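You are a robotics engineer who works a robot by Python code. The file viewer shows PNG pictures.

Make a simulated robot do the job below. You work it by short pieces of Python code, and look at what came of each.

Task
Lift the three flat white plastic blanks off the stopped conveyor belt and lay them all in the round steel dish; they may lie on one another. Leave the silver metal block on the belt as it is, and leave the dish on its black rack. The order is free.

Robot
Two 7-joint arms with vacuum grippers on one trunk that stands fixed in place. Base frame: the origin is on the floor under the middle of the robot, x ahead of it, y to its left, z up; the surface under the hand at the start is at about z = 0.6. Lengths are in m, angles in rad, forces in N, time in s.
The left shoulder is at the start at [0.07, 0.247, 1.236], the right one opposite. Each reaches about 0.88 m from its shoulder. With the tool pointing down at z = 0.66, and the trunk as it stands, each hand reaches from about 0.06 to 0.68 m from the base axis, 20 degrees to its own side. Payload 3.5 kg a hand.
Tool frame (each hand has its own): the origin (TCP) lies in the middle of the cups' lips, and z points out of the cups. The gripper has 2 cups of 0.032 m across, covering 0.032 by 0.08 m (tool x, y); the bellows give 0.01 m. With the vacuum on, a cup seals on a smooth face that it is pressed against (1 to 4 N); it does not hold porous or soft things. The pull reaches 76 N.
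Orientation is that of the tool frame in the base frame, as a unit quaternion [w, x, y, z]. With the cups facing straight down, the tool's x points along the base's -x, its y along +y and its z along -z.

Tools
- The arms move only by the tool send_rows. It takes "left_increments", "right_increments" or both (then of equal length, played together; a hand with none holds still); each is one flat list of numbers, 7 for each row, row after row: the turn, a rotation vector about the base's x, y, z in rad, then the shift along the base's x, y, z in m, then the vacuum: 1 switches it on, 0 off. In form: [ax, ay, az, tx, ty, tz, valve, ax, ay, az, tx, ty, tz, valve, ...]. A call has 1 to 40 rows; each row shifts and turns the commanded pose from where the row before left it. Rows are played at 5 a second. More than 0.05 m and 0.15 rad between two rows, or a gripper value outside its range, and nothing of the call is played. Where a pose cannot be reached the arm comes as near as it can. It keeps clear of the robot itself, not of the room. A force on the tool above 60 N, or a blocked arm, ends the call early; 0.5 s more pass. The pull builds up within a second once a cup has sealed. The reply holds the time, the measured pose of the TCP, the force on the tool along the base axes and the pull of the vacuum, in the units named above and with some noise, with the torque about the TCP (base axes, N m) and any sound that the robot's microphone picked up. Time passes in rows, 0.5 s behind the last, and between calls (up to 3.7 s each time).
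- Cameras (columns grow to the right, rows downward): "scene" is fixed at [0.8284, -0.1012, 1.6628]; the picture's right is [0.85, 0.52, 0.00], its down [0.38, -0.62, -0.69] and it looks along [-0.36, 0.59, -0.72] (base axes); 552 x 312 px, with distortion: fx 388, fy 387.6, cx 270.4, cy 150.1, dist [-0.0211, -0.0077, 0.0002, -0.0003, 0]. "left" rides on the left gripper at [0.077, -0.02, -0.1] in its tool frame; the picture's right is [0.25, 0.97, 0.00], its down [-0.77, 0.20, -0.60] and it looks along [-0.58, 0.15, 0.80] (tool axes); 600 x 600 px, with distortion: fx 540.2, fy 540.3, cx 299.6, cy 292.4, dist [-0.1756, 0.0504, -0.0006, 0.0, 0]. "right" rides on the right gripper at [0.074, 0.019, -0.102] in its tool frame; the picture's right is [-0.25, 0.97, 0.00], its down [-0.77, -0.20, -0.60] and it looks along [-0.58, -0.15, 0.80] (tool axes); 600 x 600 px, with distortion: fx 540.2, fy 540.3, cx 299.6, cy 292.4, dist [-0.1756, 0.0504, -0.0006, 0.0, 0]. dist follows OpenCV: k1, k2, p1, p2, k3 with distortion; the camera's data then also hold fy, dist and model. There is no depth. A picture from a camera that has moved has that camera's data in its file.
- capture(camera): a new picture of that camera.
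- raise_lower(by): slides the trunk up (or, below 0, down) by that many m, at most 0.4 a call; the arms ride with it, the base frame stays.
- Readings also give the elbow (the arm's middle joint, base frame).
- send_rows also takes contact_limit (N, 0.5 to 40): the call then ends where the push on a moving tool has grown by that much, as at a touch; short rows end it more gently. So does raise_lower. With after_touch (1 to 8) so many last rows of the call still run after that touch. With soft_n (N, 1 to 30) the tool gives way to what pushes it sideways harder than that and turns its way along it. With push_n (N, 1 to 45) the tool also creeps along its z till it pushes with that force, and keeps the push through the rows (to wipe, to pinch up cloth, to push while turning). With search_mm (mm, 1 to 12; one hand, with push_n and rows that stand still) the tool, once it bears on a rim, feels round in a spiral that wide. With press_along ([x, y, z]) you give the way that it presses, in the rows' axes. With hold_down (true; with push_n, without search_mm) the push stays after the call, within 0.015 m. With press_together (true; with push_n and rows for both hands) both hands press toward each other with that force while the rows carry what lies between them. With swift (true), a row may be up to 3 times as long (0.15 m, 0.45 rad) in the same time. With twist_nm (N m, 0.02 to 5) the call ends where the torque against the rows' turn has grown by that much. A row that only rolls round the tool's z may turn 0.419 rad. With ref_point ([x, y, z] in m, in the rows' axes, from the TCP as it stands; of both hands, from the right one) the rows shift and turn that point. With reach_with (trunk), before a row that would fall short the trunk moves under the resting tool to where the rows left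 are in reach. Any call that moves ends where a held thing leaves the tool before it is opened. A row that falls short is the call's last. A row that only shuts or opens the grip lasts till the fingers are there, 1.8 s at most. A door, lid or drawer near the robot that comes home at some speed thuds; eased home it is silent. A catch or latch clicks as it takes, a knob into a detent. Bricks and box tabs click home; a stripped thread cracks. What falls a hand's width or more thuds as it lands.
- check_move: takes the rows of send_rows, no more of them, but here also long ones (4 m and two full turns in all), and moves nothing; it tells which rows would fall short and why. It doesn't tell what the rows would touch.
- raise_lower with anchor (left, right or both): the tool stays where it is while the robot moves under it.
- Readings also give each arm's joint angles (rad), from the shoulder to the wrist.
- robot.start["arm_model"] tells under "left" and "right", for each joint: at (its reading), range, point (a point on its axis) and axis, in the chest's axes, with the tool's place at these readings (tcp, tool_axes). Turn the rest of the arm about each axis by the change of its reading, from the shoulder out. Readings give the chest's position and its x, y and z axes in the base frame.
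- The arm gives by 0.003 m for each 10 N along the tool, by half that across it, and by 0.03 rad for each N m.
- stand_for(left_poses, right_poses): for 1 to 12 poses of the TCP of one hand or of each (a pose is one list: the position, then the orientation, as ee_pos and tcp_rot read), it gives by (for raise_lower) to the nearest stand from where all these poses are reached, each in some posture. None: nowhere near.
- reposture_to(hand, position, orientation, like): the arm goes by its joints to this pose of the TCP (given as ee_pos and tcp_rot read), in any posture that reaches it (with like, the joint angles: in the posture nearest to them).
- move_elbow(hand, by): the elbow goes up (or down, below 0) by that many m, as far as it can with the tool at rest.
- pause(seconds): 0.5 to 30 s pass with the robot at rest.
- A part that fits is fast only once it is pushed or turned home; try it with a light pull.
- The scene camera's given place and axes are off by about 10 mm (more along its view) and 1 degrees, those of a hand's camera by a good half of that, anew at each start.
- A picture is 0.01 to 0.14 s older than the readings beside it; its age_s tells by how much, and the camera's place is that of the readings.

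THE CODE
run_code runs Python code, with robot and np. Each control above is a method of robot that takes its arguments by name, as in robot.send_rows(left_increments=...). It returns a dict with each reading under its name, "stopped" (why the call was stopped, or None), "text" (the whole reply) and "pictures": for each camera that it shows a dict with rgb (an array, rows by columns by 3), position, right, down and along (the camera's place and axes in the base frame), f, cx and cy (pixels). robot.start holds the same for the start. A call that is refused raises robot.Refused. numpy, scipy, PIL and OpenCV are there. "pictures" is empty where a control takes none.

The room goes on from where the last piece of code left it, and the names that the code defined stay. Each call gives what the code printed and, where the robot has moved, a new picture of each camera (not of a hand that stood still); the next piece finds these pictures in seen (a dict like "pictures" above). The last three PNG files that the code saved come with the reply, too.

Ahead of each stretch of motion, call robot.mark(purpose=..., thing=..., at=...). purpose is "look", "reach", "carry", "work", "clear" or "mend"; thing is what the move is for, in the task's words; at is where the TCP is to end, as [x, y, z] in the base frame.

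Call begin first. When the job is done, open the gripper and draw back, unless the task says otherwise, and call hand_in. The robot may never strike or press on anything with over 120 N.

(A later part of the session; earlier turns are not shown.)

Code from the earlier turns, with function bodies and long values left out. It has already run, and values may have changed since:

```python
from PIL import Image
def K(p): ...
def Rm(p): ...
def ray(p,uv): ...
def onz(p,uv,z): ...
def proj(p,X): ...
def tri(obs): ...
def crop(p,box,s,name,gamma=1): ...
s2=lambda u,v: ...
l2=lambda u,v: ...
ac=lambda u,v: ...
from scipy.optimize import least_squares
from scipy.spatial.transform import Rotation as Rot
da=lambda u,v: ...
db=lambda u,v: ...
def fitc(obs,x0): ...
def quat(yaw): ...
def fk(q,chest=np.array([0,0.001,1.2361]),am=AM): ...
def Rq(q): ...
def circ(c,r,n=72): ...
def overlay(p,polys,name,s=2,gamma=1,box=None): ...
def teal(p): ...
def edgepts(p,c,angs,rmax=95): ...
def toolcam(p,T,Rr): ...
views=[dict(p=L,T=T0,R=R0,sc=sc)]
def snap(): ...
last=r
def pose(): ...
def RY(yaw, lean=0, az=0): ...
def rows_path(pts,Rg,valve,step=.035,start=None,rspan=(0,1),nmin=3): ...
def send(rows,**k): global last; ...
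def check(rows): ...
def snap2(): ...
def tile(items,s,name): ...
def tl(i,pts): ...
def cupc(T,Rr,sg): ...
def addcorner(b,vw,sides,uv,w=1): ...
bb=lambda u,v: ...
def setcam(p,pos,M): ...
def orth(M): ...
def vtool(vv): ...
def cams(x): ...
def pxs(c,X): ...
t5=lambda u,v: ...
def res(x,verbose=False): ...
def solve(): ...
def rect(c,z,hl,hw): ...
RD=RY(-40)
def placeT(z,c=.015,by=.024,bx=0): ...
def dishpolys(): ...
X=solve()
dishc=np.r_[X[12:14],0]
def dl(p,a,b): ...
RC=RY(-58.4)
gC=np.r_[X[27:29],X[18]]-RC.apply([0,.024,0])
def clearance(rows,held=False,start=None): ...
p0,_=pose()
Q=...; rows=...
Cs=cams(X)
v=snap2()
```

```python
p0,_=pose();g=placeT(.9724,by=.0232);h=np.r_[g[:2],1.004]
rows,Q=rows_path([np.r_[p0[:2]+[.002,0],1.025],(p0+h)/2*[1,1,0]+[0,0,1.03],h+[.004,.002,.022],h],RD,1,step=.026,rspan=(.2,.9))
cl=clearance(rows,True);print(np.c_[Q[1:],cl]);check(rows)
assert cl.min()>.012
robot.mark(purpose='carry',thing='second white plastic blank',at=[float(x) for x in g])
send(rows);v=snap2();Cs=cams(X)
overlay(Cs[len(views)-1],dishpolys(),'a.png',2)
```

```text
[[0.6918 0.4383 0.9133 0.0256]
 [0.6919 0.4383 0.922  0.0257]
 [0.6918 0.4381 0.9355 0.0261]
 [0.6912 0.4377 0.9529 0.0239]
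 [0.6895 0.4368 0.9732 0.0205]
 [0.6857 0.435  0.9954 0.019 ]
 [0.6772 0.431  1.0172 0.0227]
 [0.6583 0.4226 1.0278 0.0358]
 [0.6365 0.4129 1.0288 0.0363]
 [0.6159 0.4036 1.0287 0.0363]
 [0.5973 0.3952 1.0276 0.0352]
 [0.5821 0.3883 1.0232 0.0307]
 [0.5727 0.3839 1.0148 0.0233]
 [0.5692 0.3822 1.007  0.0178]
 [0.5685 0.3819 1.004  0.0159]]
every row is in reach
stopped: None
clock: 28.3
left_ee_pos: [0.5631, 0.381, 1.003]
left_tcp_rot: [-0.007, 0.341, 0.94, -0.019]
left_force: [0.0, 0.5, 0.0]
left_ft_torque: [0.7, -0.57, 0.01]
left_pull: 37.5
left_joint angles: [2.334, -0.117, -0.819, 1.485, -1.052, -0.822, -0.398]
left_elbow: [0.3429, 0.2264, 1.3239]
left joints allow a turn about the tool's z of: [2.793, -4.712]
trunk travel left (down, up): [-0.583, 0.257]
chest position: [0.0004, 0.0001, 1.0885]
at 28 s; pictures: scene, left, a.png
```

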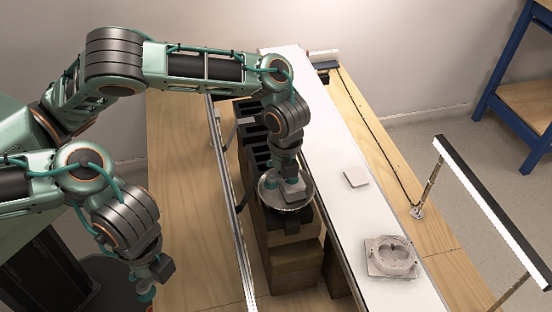

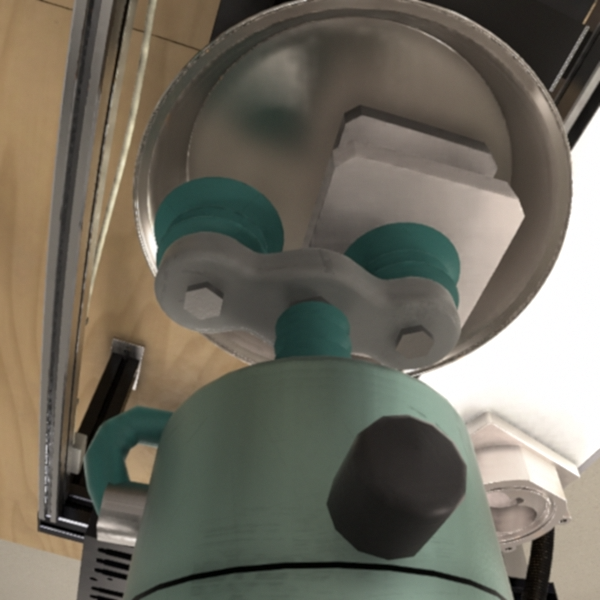

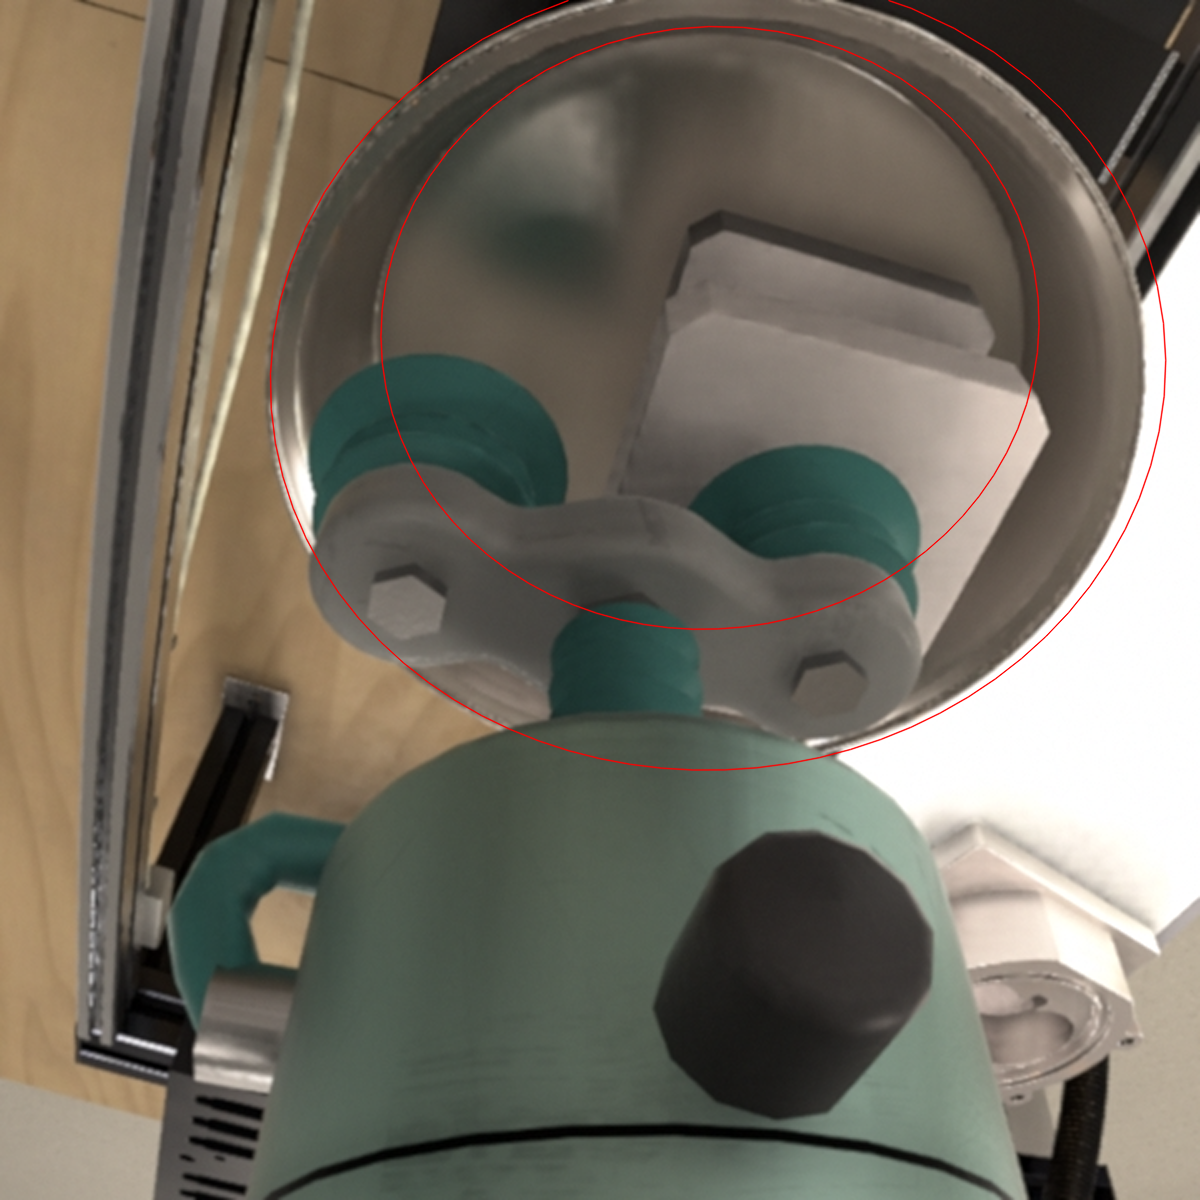

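```python
n=len(views)-1
print(fitc([(Cs[n],l2(*q)) for q in [(580,2),(420,88),(315,215),(267,380),(290,490),(500,724),(830,750),(990,675),(1100,540),(1145,350),(1105,190),(1000,70),(830,2)]],[.57,.39,.98,.065]))
rp=np.array([onz(Cs[n],l2(*q),X[14]) for q in [(580,2),(420,88),(315,215),(267,380),(290,490),(500,724),(830,750),(990,675),(1100,540),(1145,350),(1105,190),(1000,70),(830,2)]])
print(least_squares(lambda x:np.linalg.norm(rp[:,:2]-x[:2],axis=1)-x[2],[.57,.39,.065]).x)
print([RD.inv().apply(onz(Cs[n],l2(*q),.9625)-dishc)[:2] for q in [(725,229),(980,305),(694,245),(995,335)]])
print([onz(Cs['t'],l2(*q),.0005)[:2] for q in [(710,310),(1032,395),(670,333),(1049,432)]])
rows,Q=rows_path([np.r_[g[:2],.995],g+[0,0,.008]],RD,1,step=.01);send(rows)
print(RD.inv().apply(pose()[0]-g))
if not last['stopped'] and np.linalg.norm(pose()[0][:2]-g[:2])<.004: send([[0,0,0,0,0,-.002,1]]*8,contact_limit=3)
v=snap2()
```

```text
(array([0.4974, 0.4135, 1.1179, 0.    ]), np.float64(5.669340437264743e-10))
[0.5734 0.387  0.0641]
[array([ 0.0272, -0.0063]), array([0.0272, 0.0347]), array([ 0.0237, -0.01  ]), array([0.0234, 0.0391])]
[array([0.0294, 0.0022]), array([0.0296, 0.0432]), array([ 0.0255, -0.0013]), array([0.0256, 0.0478])]
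stopped: None
clock: 29.4
left_ee_pos: [0.5698, 0.3812, 0.9799]
left_tcp_rot: [-0.001, 0.341, 0.94, 0.002]
left_force: [0.1, -0.2, -0.3]
left_ft_torque: [0.67, -0.56, -0.01]
left_pull: 37.8
left_joint angles: [2.288, -0.155, -0.838, 1.522, -1.004, -0.733, -0.44]
left_elbow: [0.3513, 0.2174, 1.3084]
left joints allow a turn about the tool's z of: [2.618, -4.538]
trunk travel left (down, up): [-0.583, 0.257]
chest position: [0.0003, 0.0003, 1.0885]
[-0.0015  0.0003 -0.0075]
stopped: stopped in row 6 (left hand): the force on the tool changed by as much as was asked; the commanded pose now lies on the row's line, as far along as the tool got
clock: 31.1
left_ee_pos: [0.5698, 0.3824, 0.9745]
left_tcp_rot: [-0.001, 0.341, 0.94, 0.002]
left_force: [0.2, -0.9, 0.0]
left_ft_torque: [0.66, -0.61, 0.02]
left_pull: 37.9
left_joint angles: [2.278, -0.155, -0.836, 1.524, -0.997, -0.723, -0.447]
left_elbow: [0.3551, 0.2138, 1.3055]
left joints allow a turn about the tool's z of: [2.618, -4.538]
trunk travel left (down, up): [-0.585, 0.255]
chest position: [0.0002, 0.0002, 1.0885]
stopped in row 6 (left hand): the force on the tool changed by as much as was asked; the commanded pose now lies on the row's line, as far along as the tool got
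at 31 s; pictures: scene, left
```

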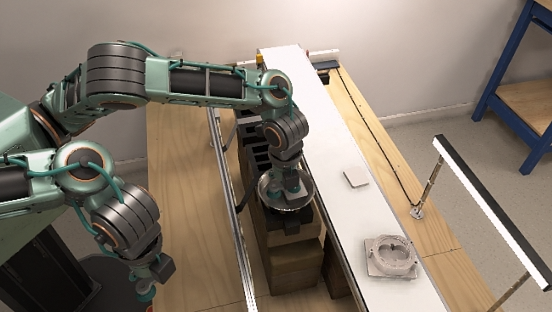

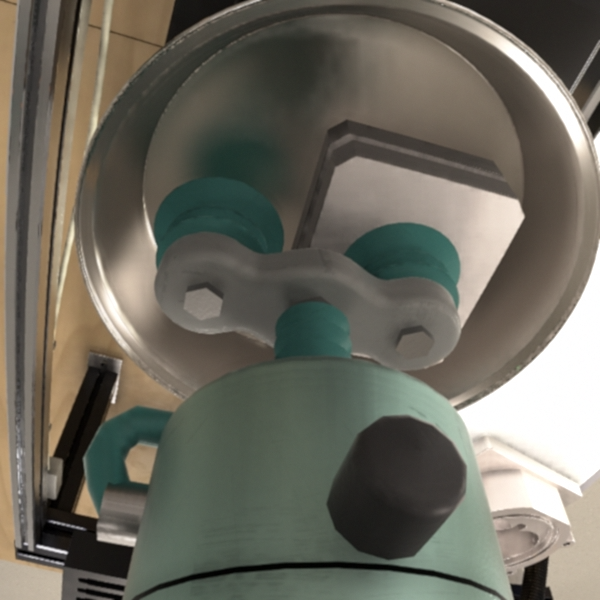

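```python
p0,_=pose()
robot.mark(purpose='clear',thing='second white plastic blank',at=[float(x) for x in p0])
send([[0,0,0,0,0,0,0]]*2)
p0,_=pose()
RB=RY(-40.3,2.2,27);cupB=np.r_[X[24:26],X[18]]+RY(-40.3).apply([.004,-.003,0]);gB=cupB-RB.apply([0,.024,0])
w=gB-RB.apply([0,0,.19]);print(gB,RB.apply([0,0,1]),np.linalg.norm(w-[.07,.2465,1.0885]))
rows,Q=rows_path([p0+[0,0,.04],np.r_[(p0*.45+gB*.55)[:2],1.03],np.r_[gB[:2]-[.003,.004],.975],gB+[0,0,.016]],RB,0,step=.028,rspan=(.2,.8))
print(np.c_[Q[1:],clearance(rows)]);check(np.vstack([rows,[0,0,0,0,0,-.022,0]]))
```

```text
stopped: None
clock: 32.0
left_ee_pos: [0.5689, 0.3807, 0.9725]
left_tcp_rot: [0.0, 0.341, 0.94, 0.002]
left_force: [0.2, 0.1, 0.0]
left_mean force: [-0.04, -0.09, -0.09]
left_ft_torque: [0.0, 0.02, 0.01]
left_pull: 0.1
left_joint angles: [2.279, -0.157, -0.838, 1.529, -0.997, -0.721, -0.449]
left_elbow: [0.3563, 0.2132, 1.3064]
left joints allow a turn about the tool's z of: [2.618, -4.538]
trunk travel left (down, up): [-0.585, 0.255]
chest position: [0.0003, -0.0, 1.0885]
[0.6618 0.5462 0.9088] [ 0.0342  0.0174 -0.9993] 0.6561836044561814
[[0.5689 0.3808 0.9759 0.0124]
 [0.5697 0.3821 0.9854 0.0132]
 [0.5727 0.3875 0.9988 0.0169]
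 [0.5798 0.4    1.0114 0.0274]
 [0.59   0.4183 1.0194 0.0304]
 [0.6021 0.4398 1.0231 0.037 ]
 [0.6149 0.4628 1.0222 0.0381]
 [0.6275 0.4854 1.0155 0.0323]
 [0.6388 0.5059 1.0034 0.0314]
 [0.648  0.5226 0.9875 0.0384]
 [0.6547 0.5343 0.9695 0.0524]
 [0.6587 0.5413 0.9521 0.064 ]
 [0.6607 0.5446 0.9377 0.0723]
 [0.6616 0.5459 0.9282 0.078 ]
 [0.6618 0.5462 0.9248 0.0791]]
every row is in reach
at 32 s; pictures: scene, left
```

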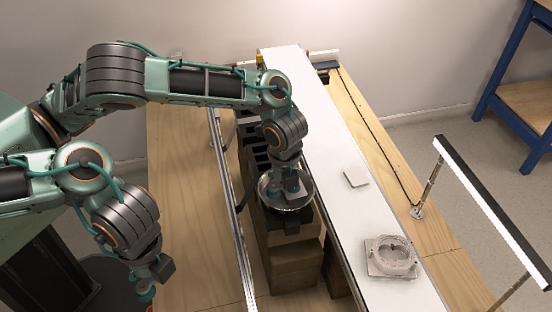

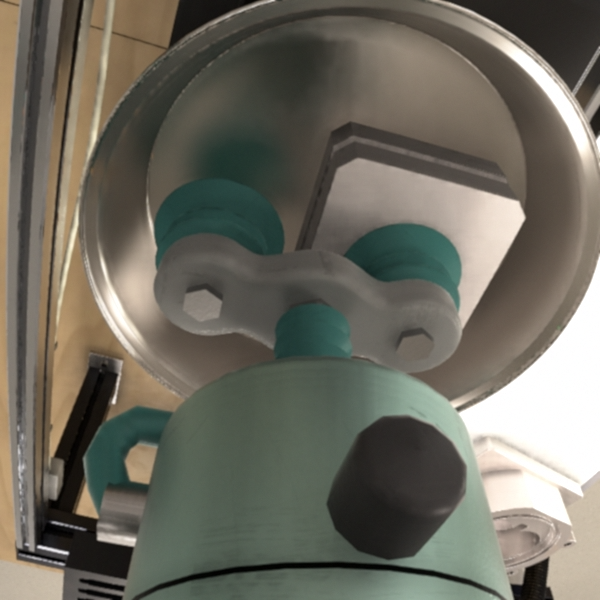

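```python
robot.mark(purpose='reach',thing='third white plastic blank',at=[float(x) for x in gB])
send(rows);v=snap2();Cs=cams(X)
overlay(Cs[len(views)-1],[rect(X[24:27],*X[18:21])]+[circ(np.r_[cupc(*pose(),s)[:2],X[18]],.016) for s in(1,-1)],'a.png',2,1.2)
crop(v['sc'],(240,130,400,260),6,'b.png')
```

```text
stopped: None
clock: 35.3
left_ee_pos: [0.6622, 0.5489, 0.925]
left_tcp_rot: [0.014, 0.346, 0.938, 0.013]
left_force: [-0.6, -0.5, 0.1]
left_ft_torque: [-0.02, -0.03, 0.0]
left_pull: 0.1
left_joint angles: [1.937, 0.445, -0.476, 0.595, -0.831, -1.155, -0.485]
left_elbow: [0.3756, 0.4112, 1.178]
left joints allow a turn about the tool's z of: [2.793, -5.061]
trunk travel left (down, up): [-0.585, 0.255]
chest position: [0.0004, 0.0006, 1.0885]
at 35 s; pictures: scene, left, a.png, b.png
```

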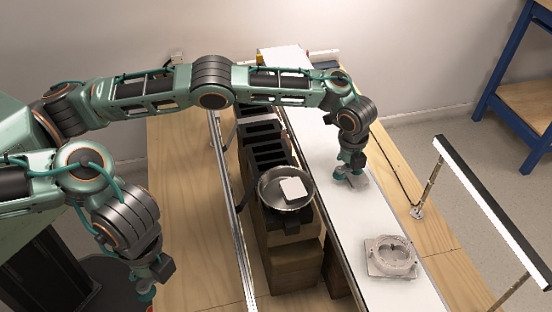

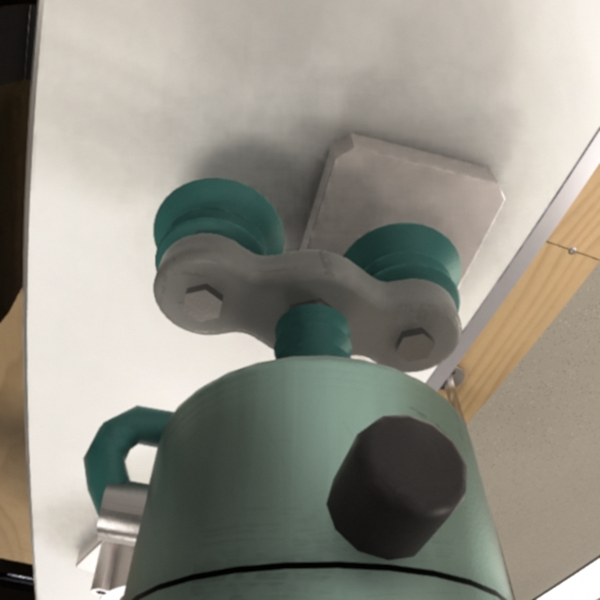

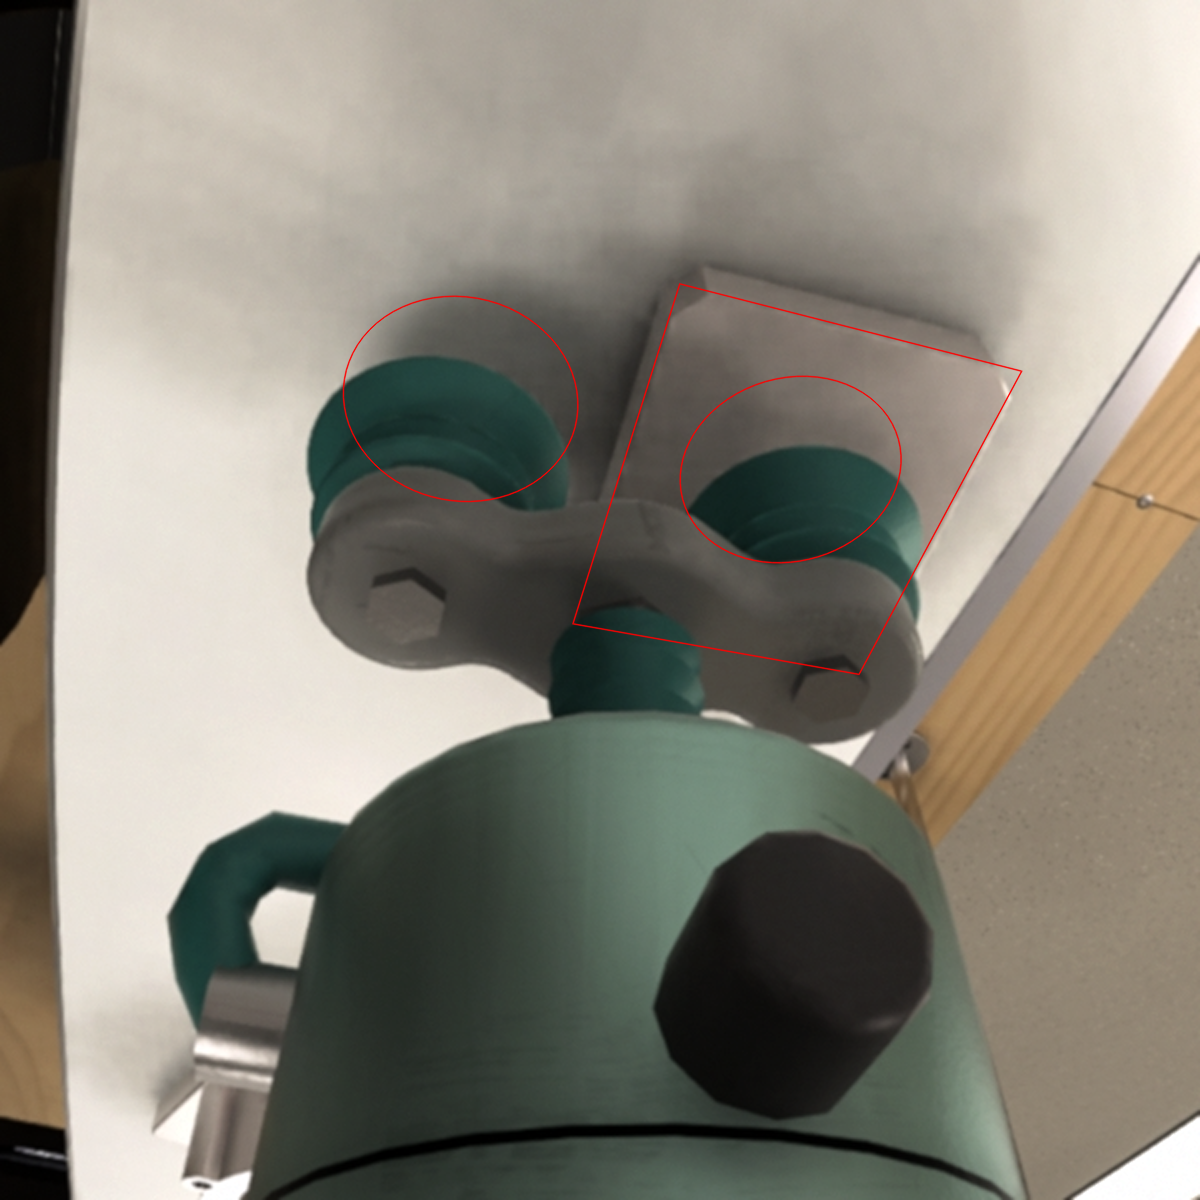

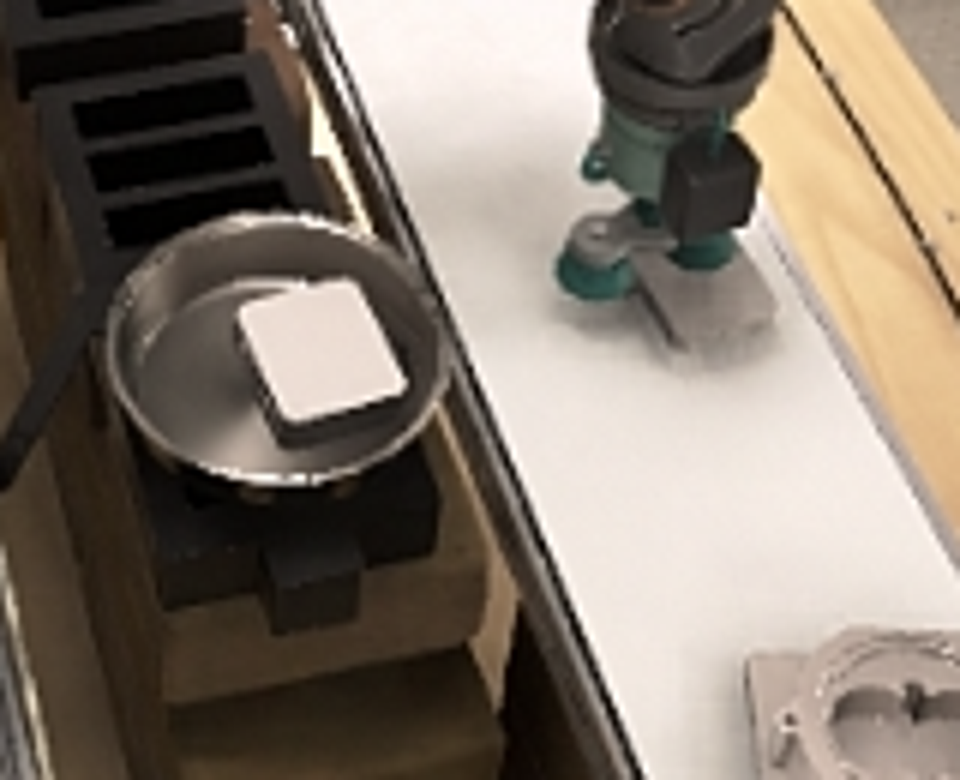

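```python
pre=pose()
send([[0,0,0,.0002,-.0006,-.004,1]]*3+[[0,0,0,0,0,-.002,1]]*6,contact_limit=3);v=snap2()
overlay(v['p'],[],'a.png',2,1.2)
```

```text
stopped: stopped in row 8 (left hand): the force on the tool changed by as much as was asked; the commanded pose now lies on the row's line, as far along as the tool got
clock: 37.3
left_ee_pos: [0.6669, 0.5485, 0.9118]
left_tcp_rot: [0.021, 0.346, 0.938, 0.029]
left_force: [0.9, 0.3, 0.3]
left_ft_torque: [0.68, -0.55, 0.02]
left_pull: 37.7
left_joint angles: [1.922, 0.41, -0.548, 0.632, -0.841, -1.054, -0.473]
left_elbow: [0.3809, 0.4046, 1.1786]
left joints allow a turn about the tool's z of: [2.793, -5.061]
trunk travel left (down, up): [-0.585, 0.255]
chest position: [0.0002, 0.0004, 1.0885]
stopped in row 8 (left hand): the force on the tool changed by as much as was asked; the commanded pose now lies on the row's line, as far along as the tool got
at 37 s; pictures: scene, left, a.png
```

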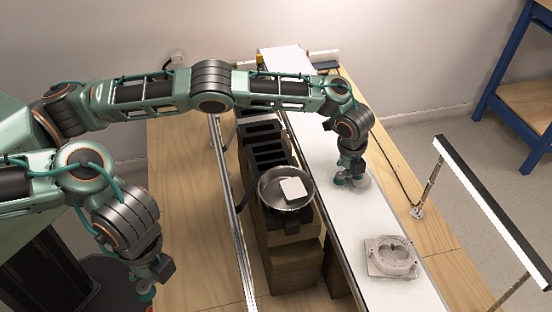

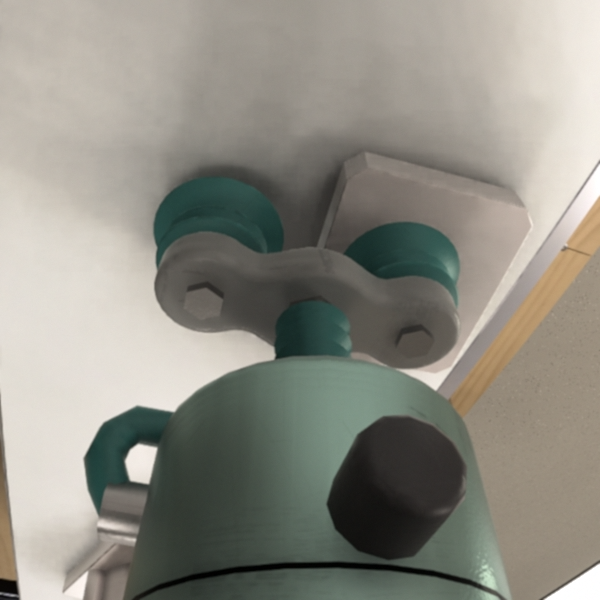

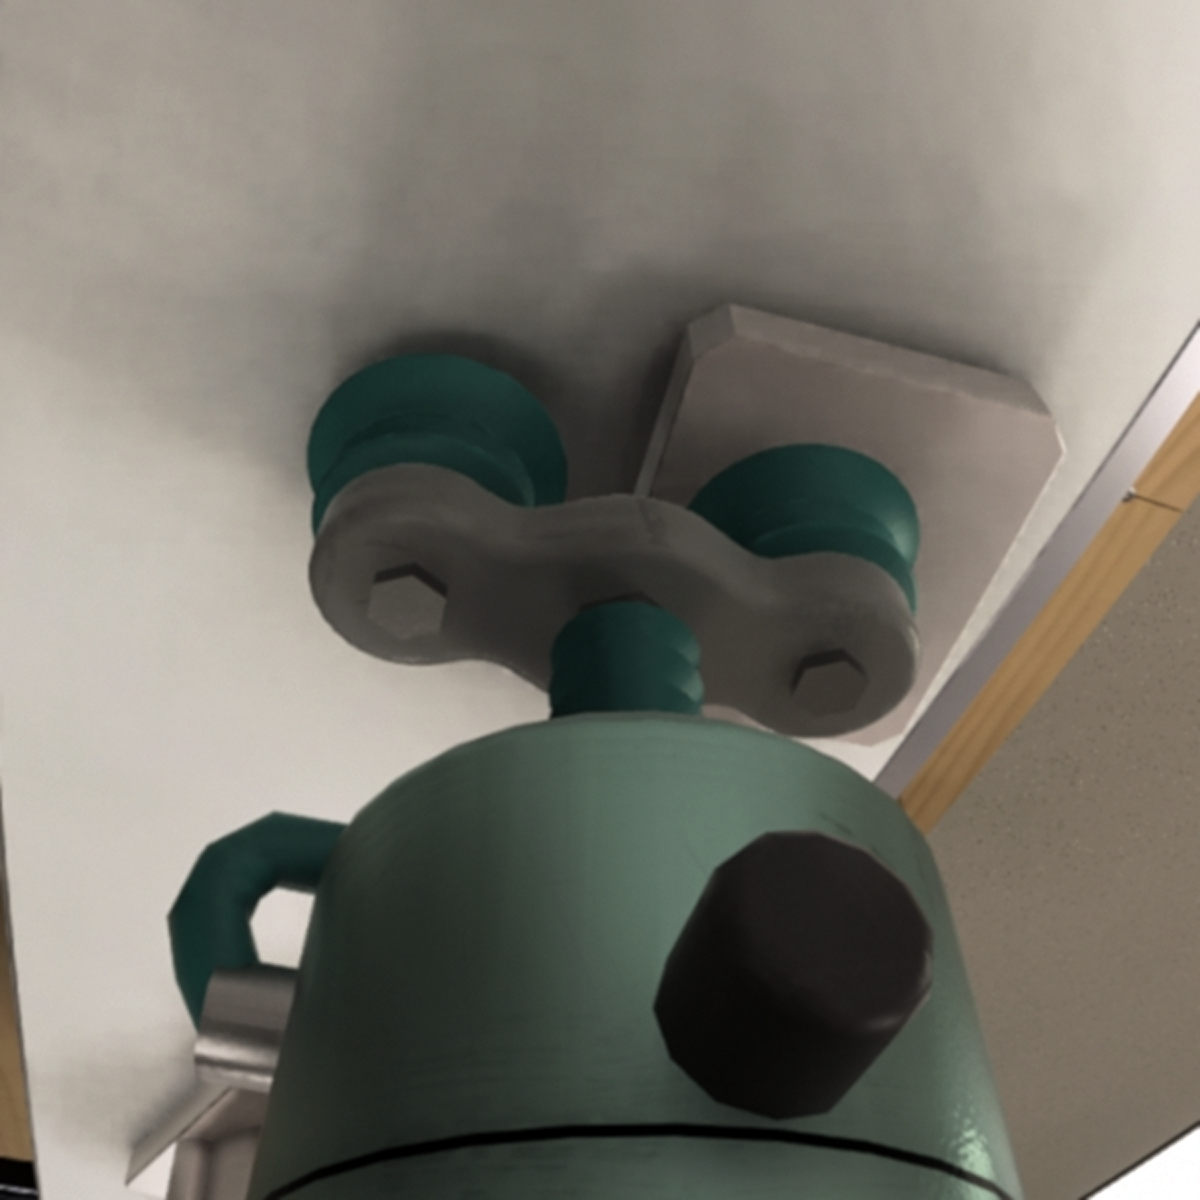

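```python
Cs=cams(X);e=np.array([onz(Cs['t'],l2(*q),.0005)[:2] for q in [(736,334),(1050,416),(694,359),(1066,451)]]);print(e)
bx_=e[:2,0].mean()-.0295;by_=e[2:,1].mean();print(bx_,by_)
g=placeT(.9815,by=by_,bx=bx_+.0005);h=np.r_[g[:2],1.000]
st=(np.r_[pre[0][:2]+[.0006,-.0018],.911],pre[1]);p0=st[0]
rows,Q=rows_path([p0+[-.002,-.003,.06],np.r_[(p0*.6+h*.4)[:2],1.035],h+[.004,.008,.03],h],RD,1,step=.028,start=st,rspan=(.2,.8))
cl=clearance(rows,True,st);print(np.c_[Q[1:],cl]);check(rows)
assert cl.min()>.010
robot.mark(purpose='carry',thing='third white plastic blank',at=[float(x) for x in g])
send(rows);v=snap2();Cs=cams(X);print(g)
overlay(Cs[len(views)-1],dishpolys(),'a.png',2)
```

```text
[[0.0273 0.006 ]
 [0.0277 0.0468]
 [0.0231 0.0023]
 [0.0237 0.0513]]
-0.001998115663155088 0.02677654877918427
[[0.6627 0.5469 0.9145 0.0801]
 [0.6621 0.546  0.9244 0.0793]
 [0.6607 0.5438 0.9394 0.0767]
 [0.6578 0.5389 0.9583 0.0676]
 [0.6526 0.53   0.979  0.0578]
 [0.6445 0.5161 0.9989 0.0447]
 [0.6337 0.4976 1.0154 0.0379]
 [0.621  0.4759 1.0267 0.0374]
 [0.6075 0.4531 1.032  0.0404]
 [0.5945 0.4311 1.0323 0.0396]
 [0.5829 0.4114 1.0289 0.0364]
 [0.5736 0.3955 1.0218 0.0293]
 [0.5679 0.3855 1.0119 0.0209]
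 [0.5656 0.3812 1.0033 0.016 ]
 [0.565  0.3801 1.     0.0147]]
every row is in reach
stopped: None
clock: 40.9
left_ee_pos: [0.5656, 0.3785, 0.9998]
left_tcp_rot: [-0.001, 0.342, 0.94, 0.0]
left_force: [-0.5, -0.2, -0.3]
left_ft_torque: [0.66, -0.59, 0.0]
left_pull: 37.9
left_joint angles: [2.32, -0.162, -0.848, 1.518, -1.037, -0.766, -0.421]
left_elbow: [0.3457, 0.2132, 1.3157]
left joints allow a turn about the tool's z of: [2.618, -4.538]
trunk travel left (down, up): [-0.585, 0.255]
chest position: [0.0003, 0.0002, 1.089]
[0.565  0.3801 0.9815]
at 41 s; pictures: scene, left, a.png
```

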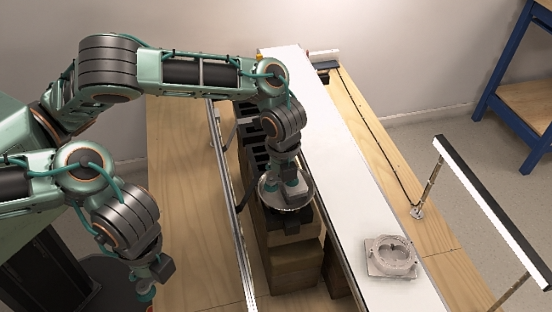

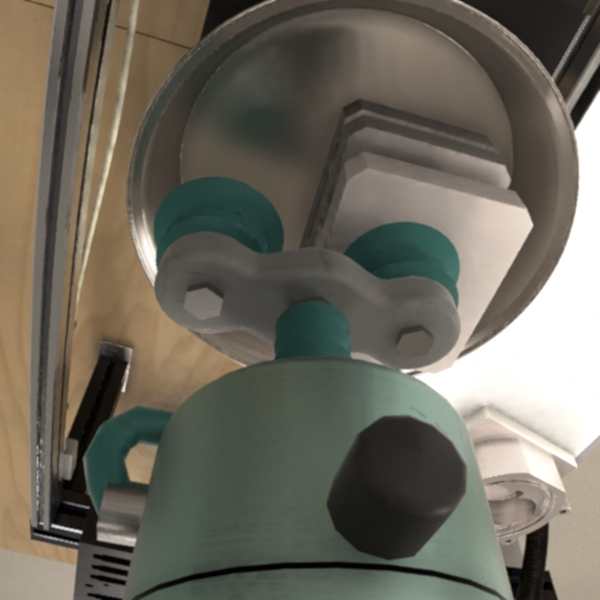

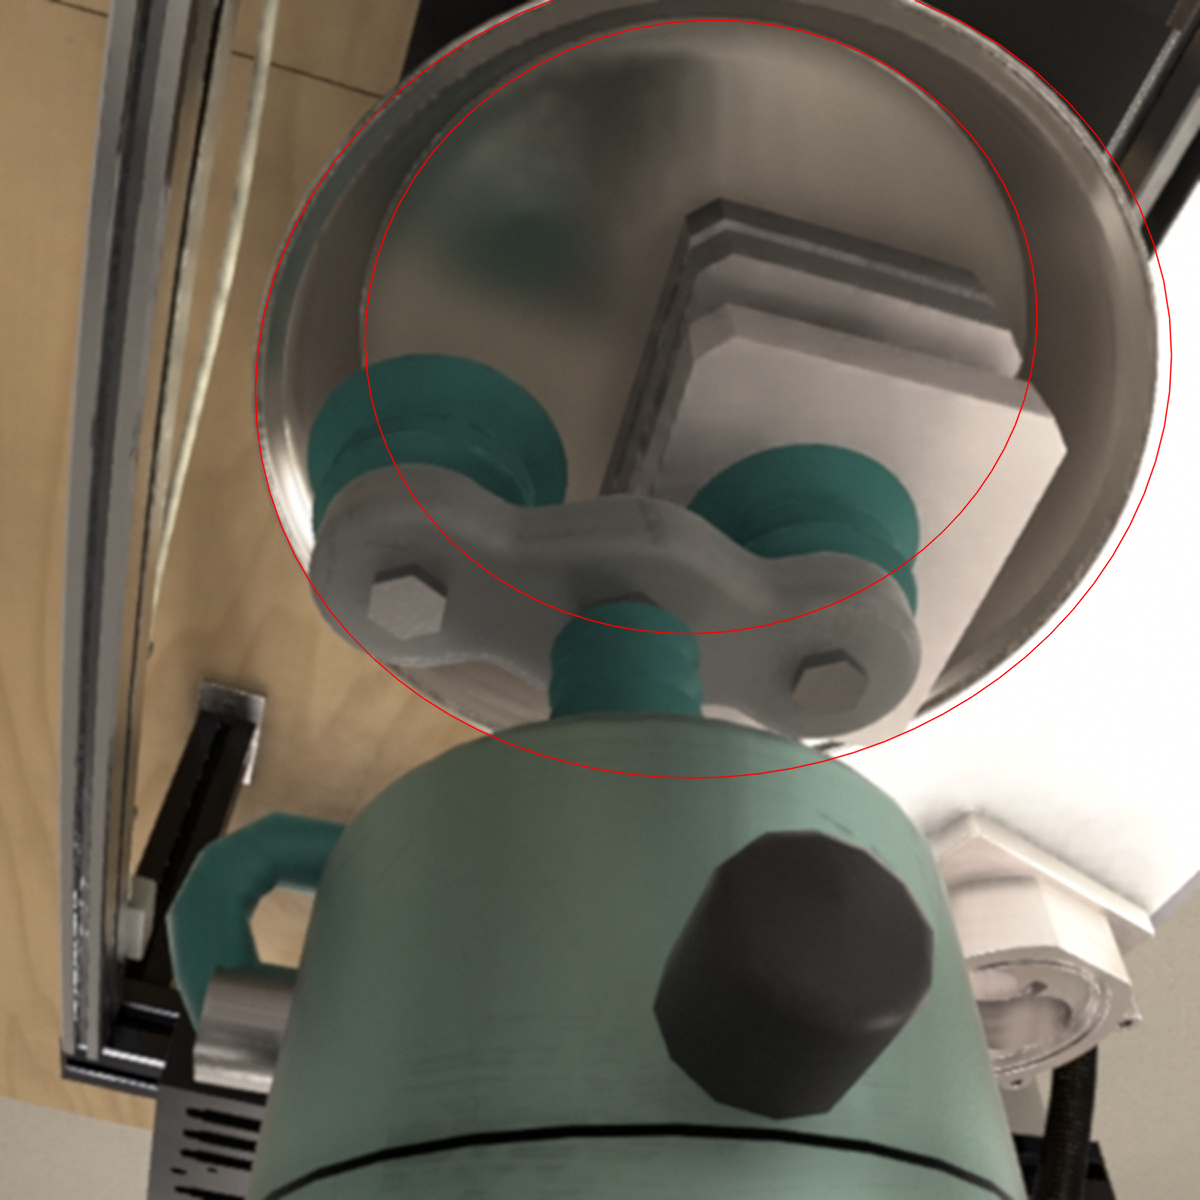

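```python
send([[0,0,0,0,.0003,-.004,1]]*3+[[0,0,0,0,0,-.002,1]]*7,contact_limit=3);v=snap2()
```

```text
stopped: stopped in row 7 (left hand): the force on the tool changed by as much as was asked; the commanded pose now lies on the row's line, as far along as the tool got
clock: 42.7
left_ee_pos: [0.5658, 0.3805, 0.9832]
left_tcp_rot: [0.0, 0.343, 0.939, 0.002]
left_force: [0.4, 0.8, -1.0]
left_ft_torque: [0.69, -0.59, 0.0]
left_pull: 37.5
left_joint angles: [2.295, -0.164, -0.85, 1.531, -1.019, -0.733, -0.44]
left_elbow: [0.35, 0.2131, 1.3102]
left joints allow a turn about the tool's z of: [2.618, -4.538]
trunk travel left (down, up): [-0.586, 0.254]
chest position: [0.0002, 0.0002, 1.089]
stopped in row 7 (left hand): the force on the tool changed by as much as was asked; the commanded pose now lies on the row's line, as far along as the tool got
at 43 s; pictures: scene, left
```

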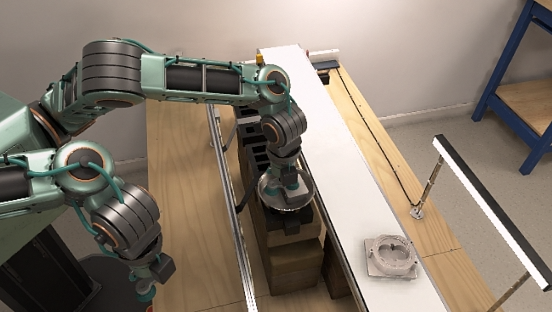

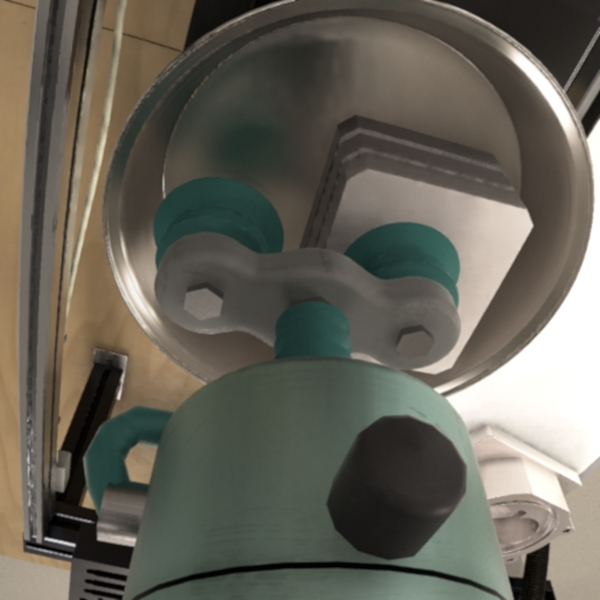

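```python
p0,_=pose();end=np.array([.50,.44,1.10])
rows,Q=rows_path([p0+[0,0,.08],end],RD,0,step=.03);check(rows)
robot.mark(purpose='clear',thing='third white plastic blank',at=[float(x) for x in end])
send([[0,0,0,0,0,0,0]]*2)
assert last['left_pull']<1
send(rows);v=snap2()
tile([(views[0]['sc'],(240,90,440,300)),(v['sc'],(240,90,440,300))],4,'a.png');Image.open('a.png').crop((0,0,1600,840)).save('a.png')
```

```text
every row is in reach
stopped: None
clock: 43.7
left_ee_pos: [0.5651, 0.3796, 0.9833]
left_tcp_rot: [0.002, 0.343, 0.939, 0.0]
left_force: [-0.1, 0.4, 0.4]
left_mean force: [0.05, 0.08, 0.04]
left_ft_torque: [0.01, 0.0, 0.02]
left_pull: 0.0
left_joint angles: [2.297, -0.164, -0.848, 1.534, -1.021, -0.731, -0.442]
left_elbow: [0.3508, 0.2082, 1.3118]
left joints allow a turn about the tool's z of: [2.618, -4.538]
trunk travel left (down, up): [-0.586, 0.254]
chest position: [0.0003, 0.0001, 1.089]
stopped: None
clock: 45.8
left_ee_pos: [0.499, 0.4398, 1.1026]
left_tcp_rot: [0.002, 0.343, 0.939, 0.0]
left_force: [-0.1, 0.1, 0.0]
left_ft_torque: [0.01, 0.01, 0.02]
left_pull: 0.0
left_joint angles: [2.532, -0.084, -0.984, 1.552, -1.131, -0.963, -0.522]
left_elbow: [0.288, 0.2395, 1.3736]
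left joints allow a turn about the tool's z of: [2.618, -4.712]
trunk travel left (down, up): [-0.586, 0.254]
chest position: [0.0004, 0.0006, 1.089]
at 46 s; pictures: scene, left, a.png
```

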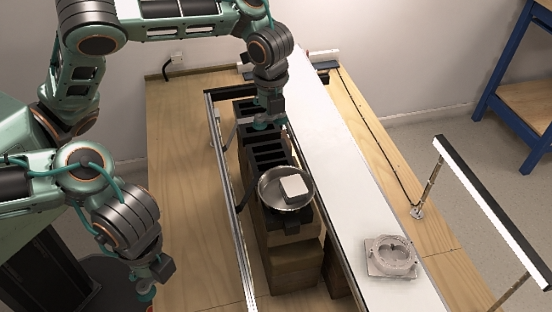

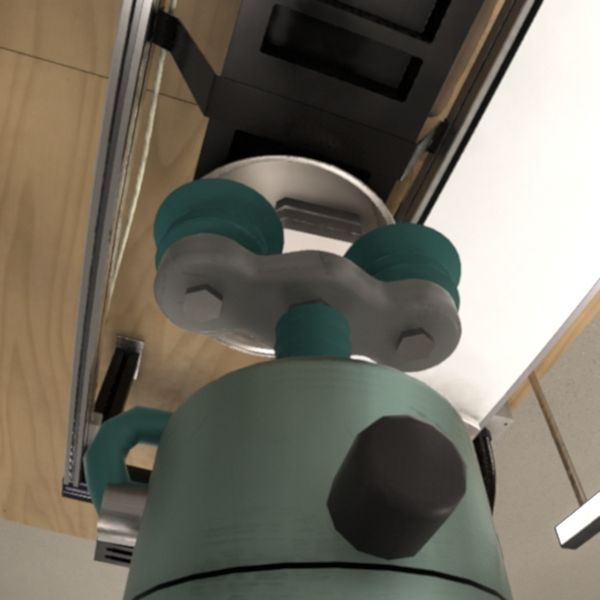

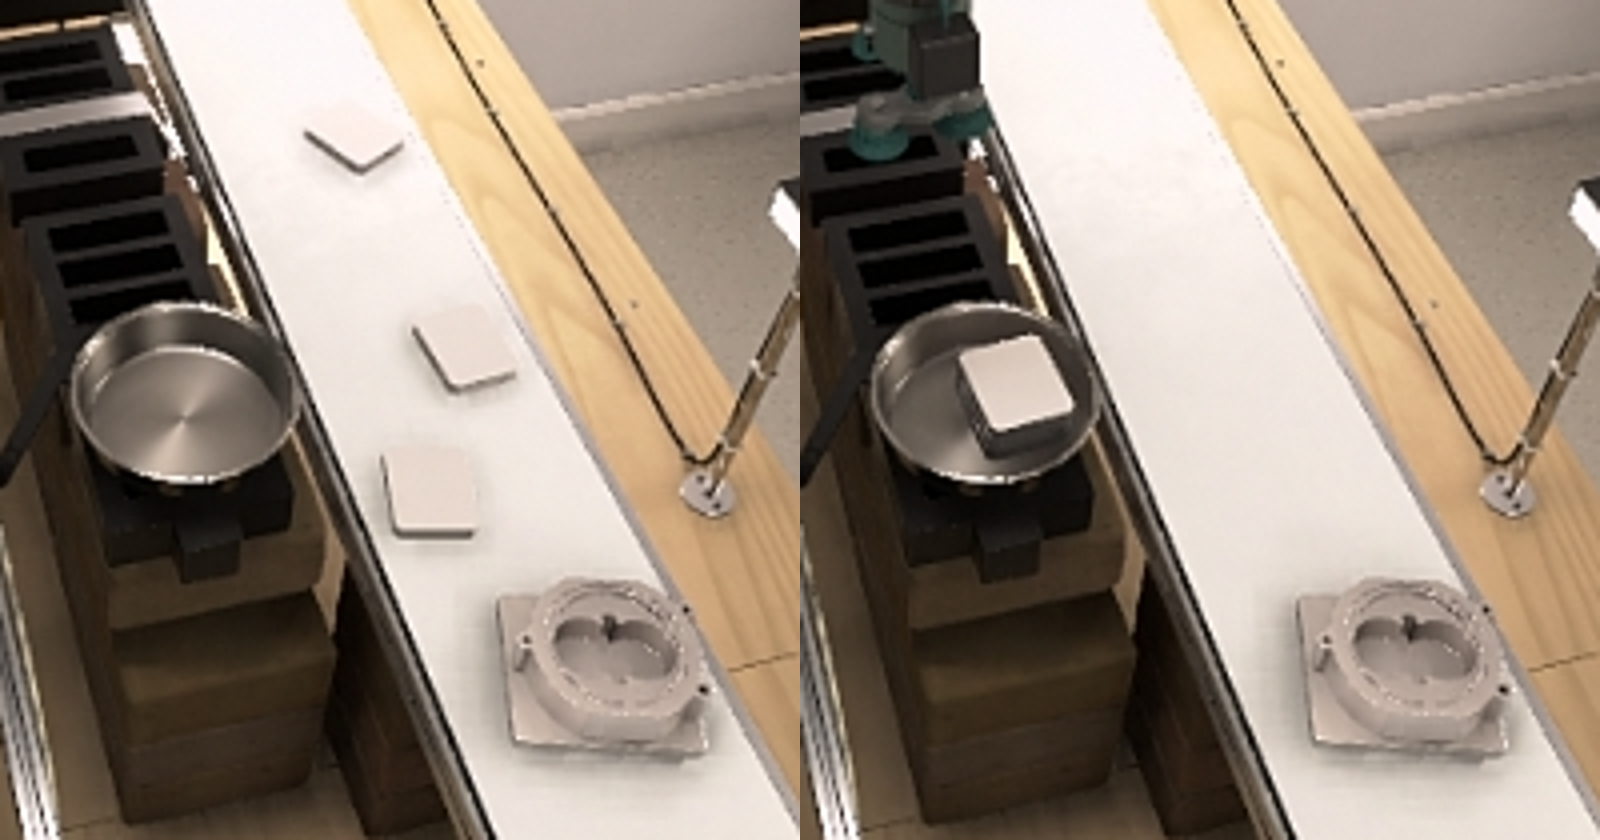

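Request:
hand_in()

```text
Handed in.
```

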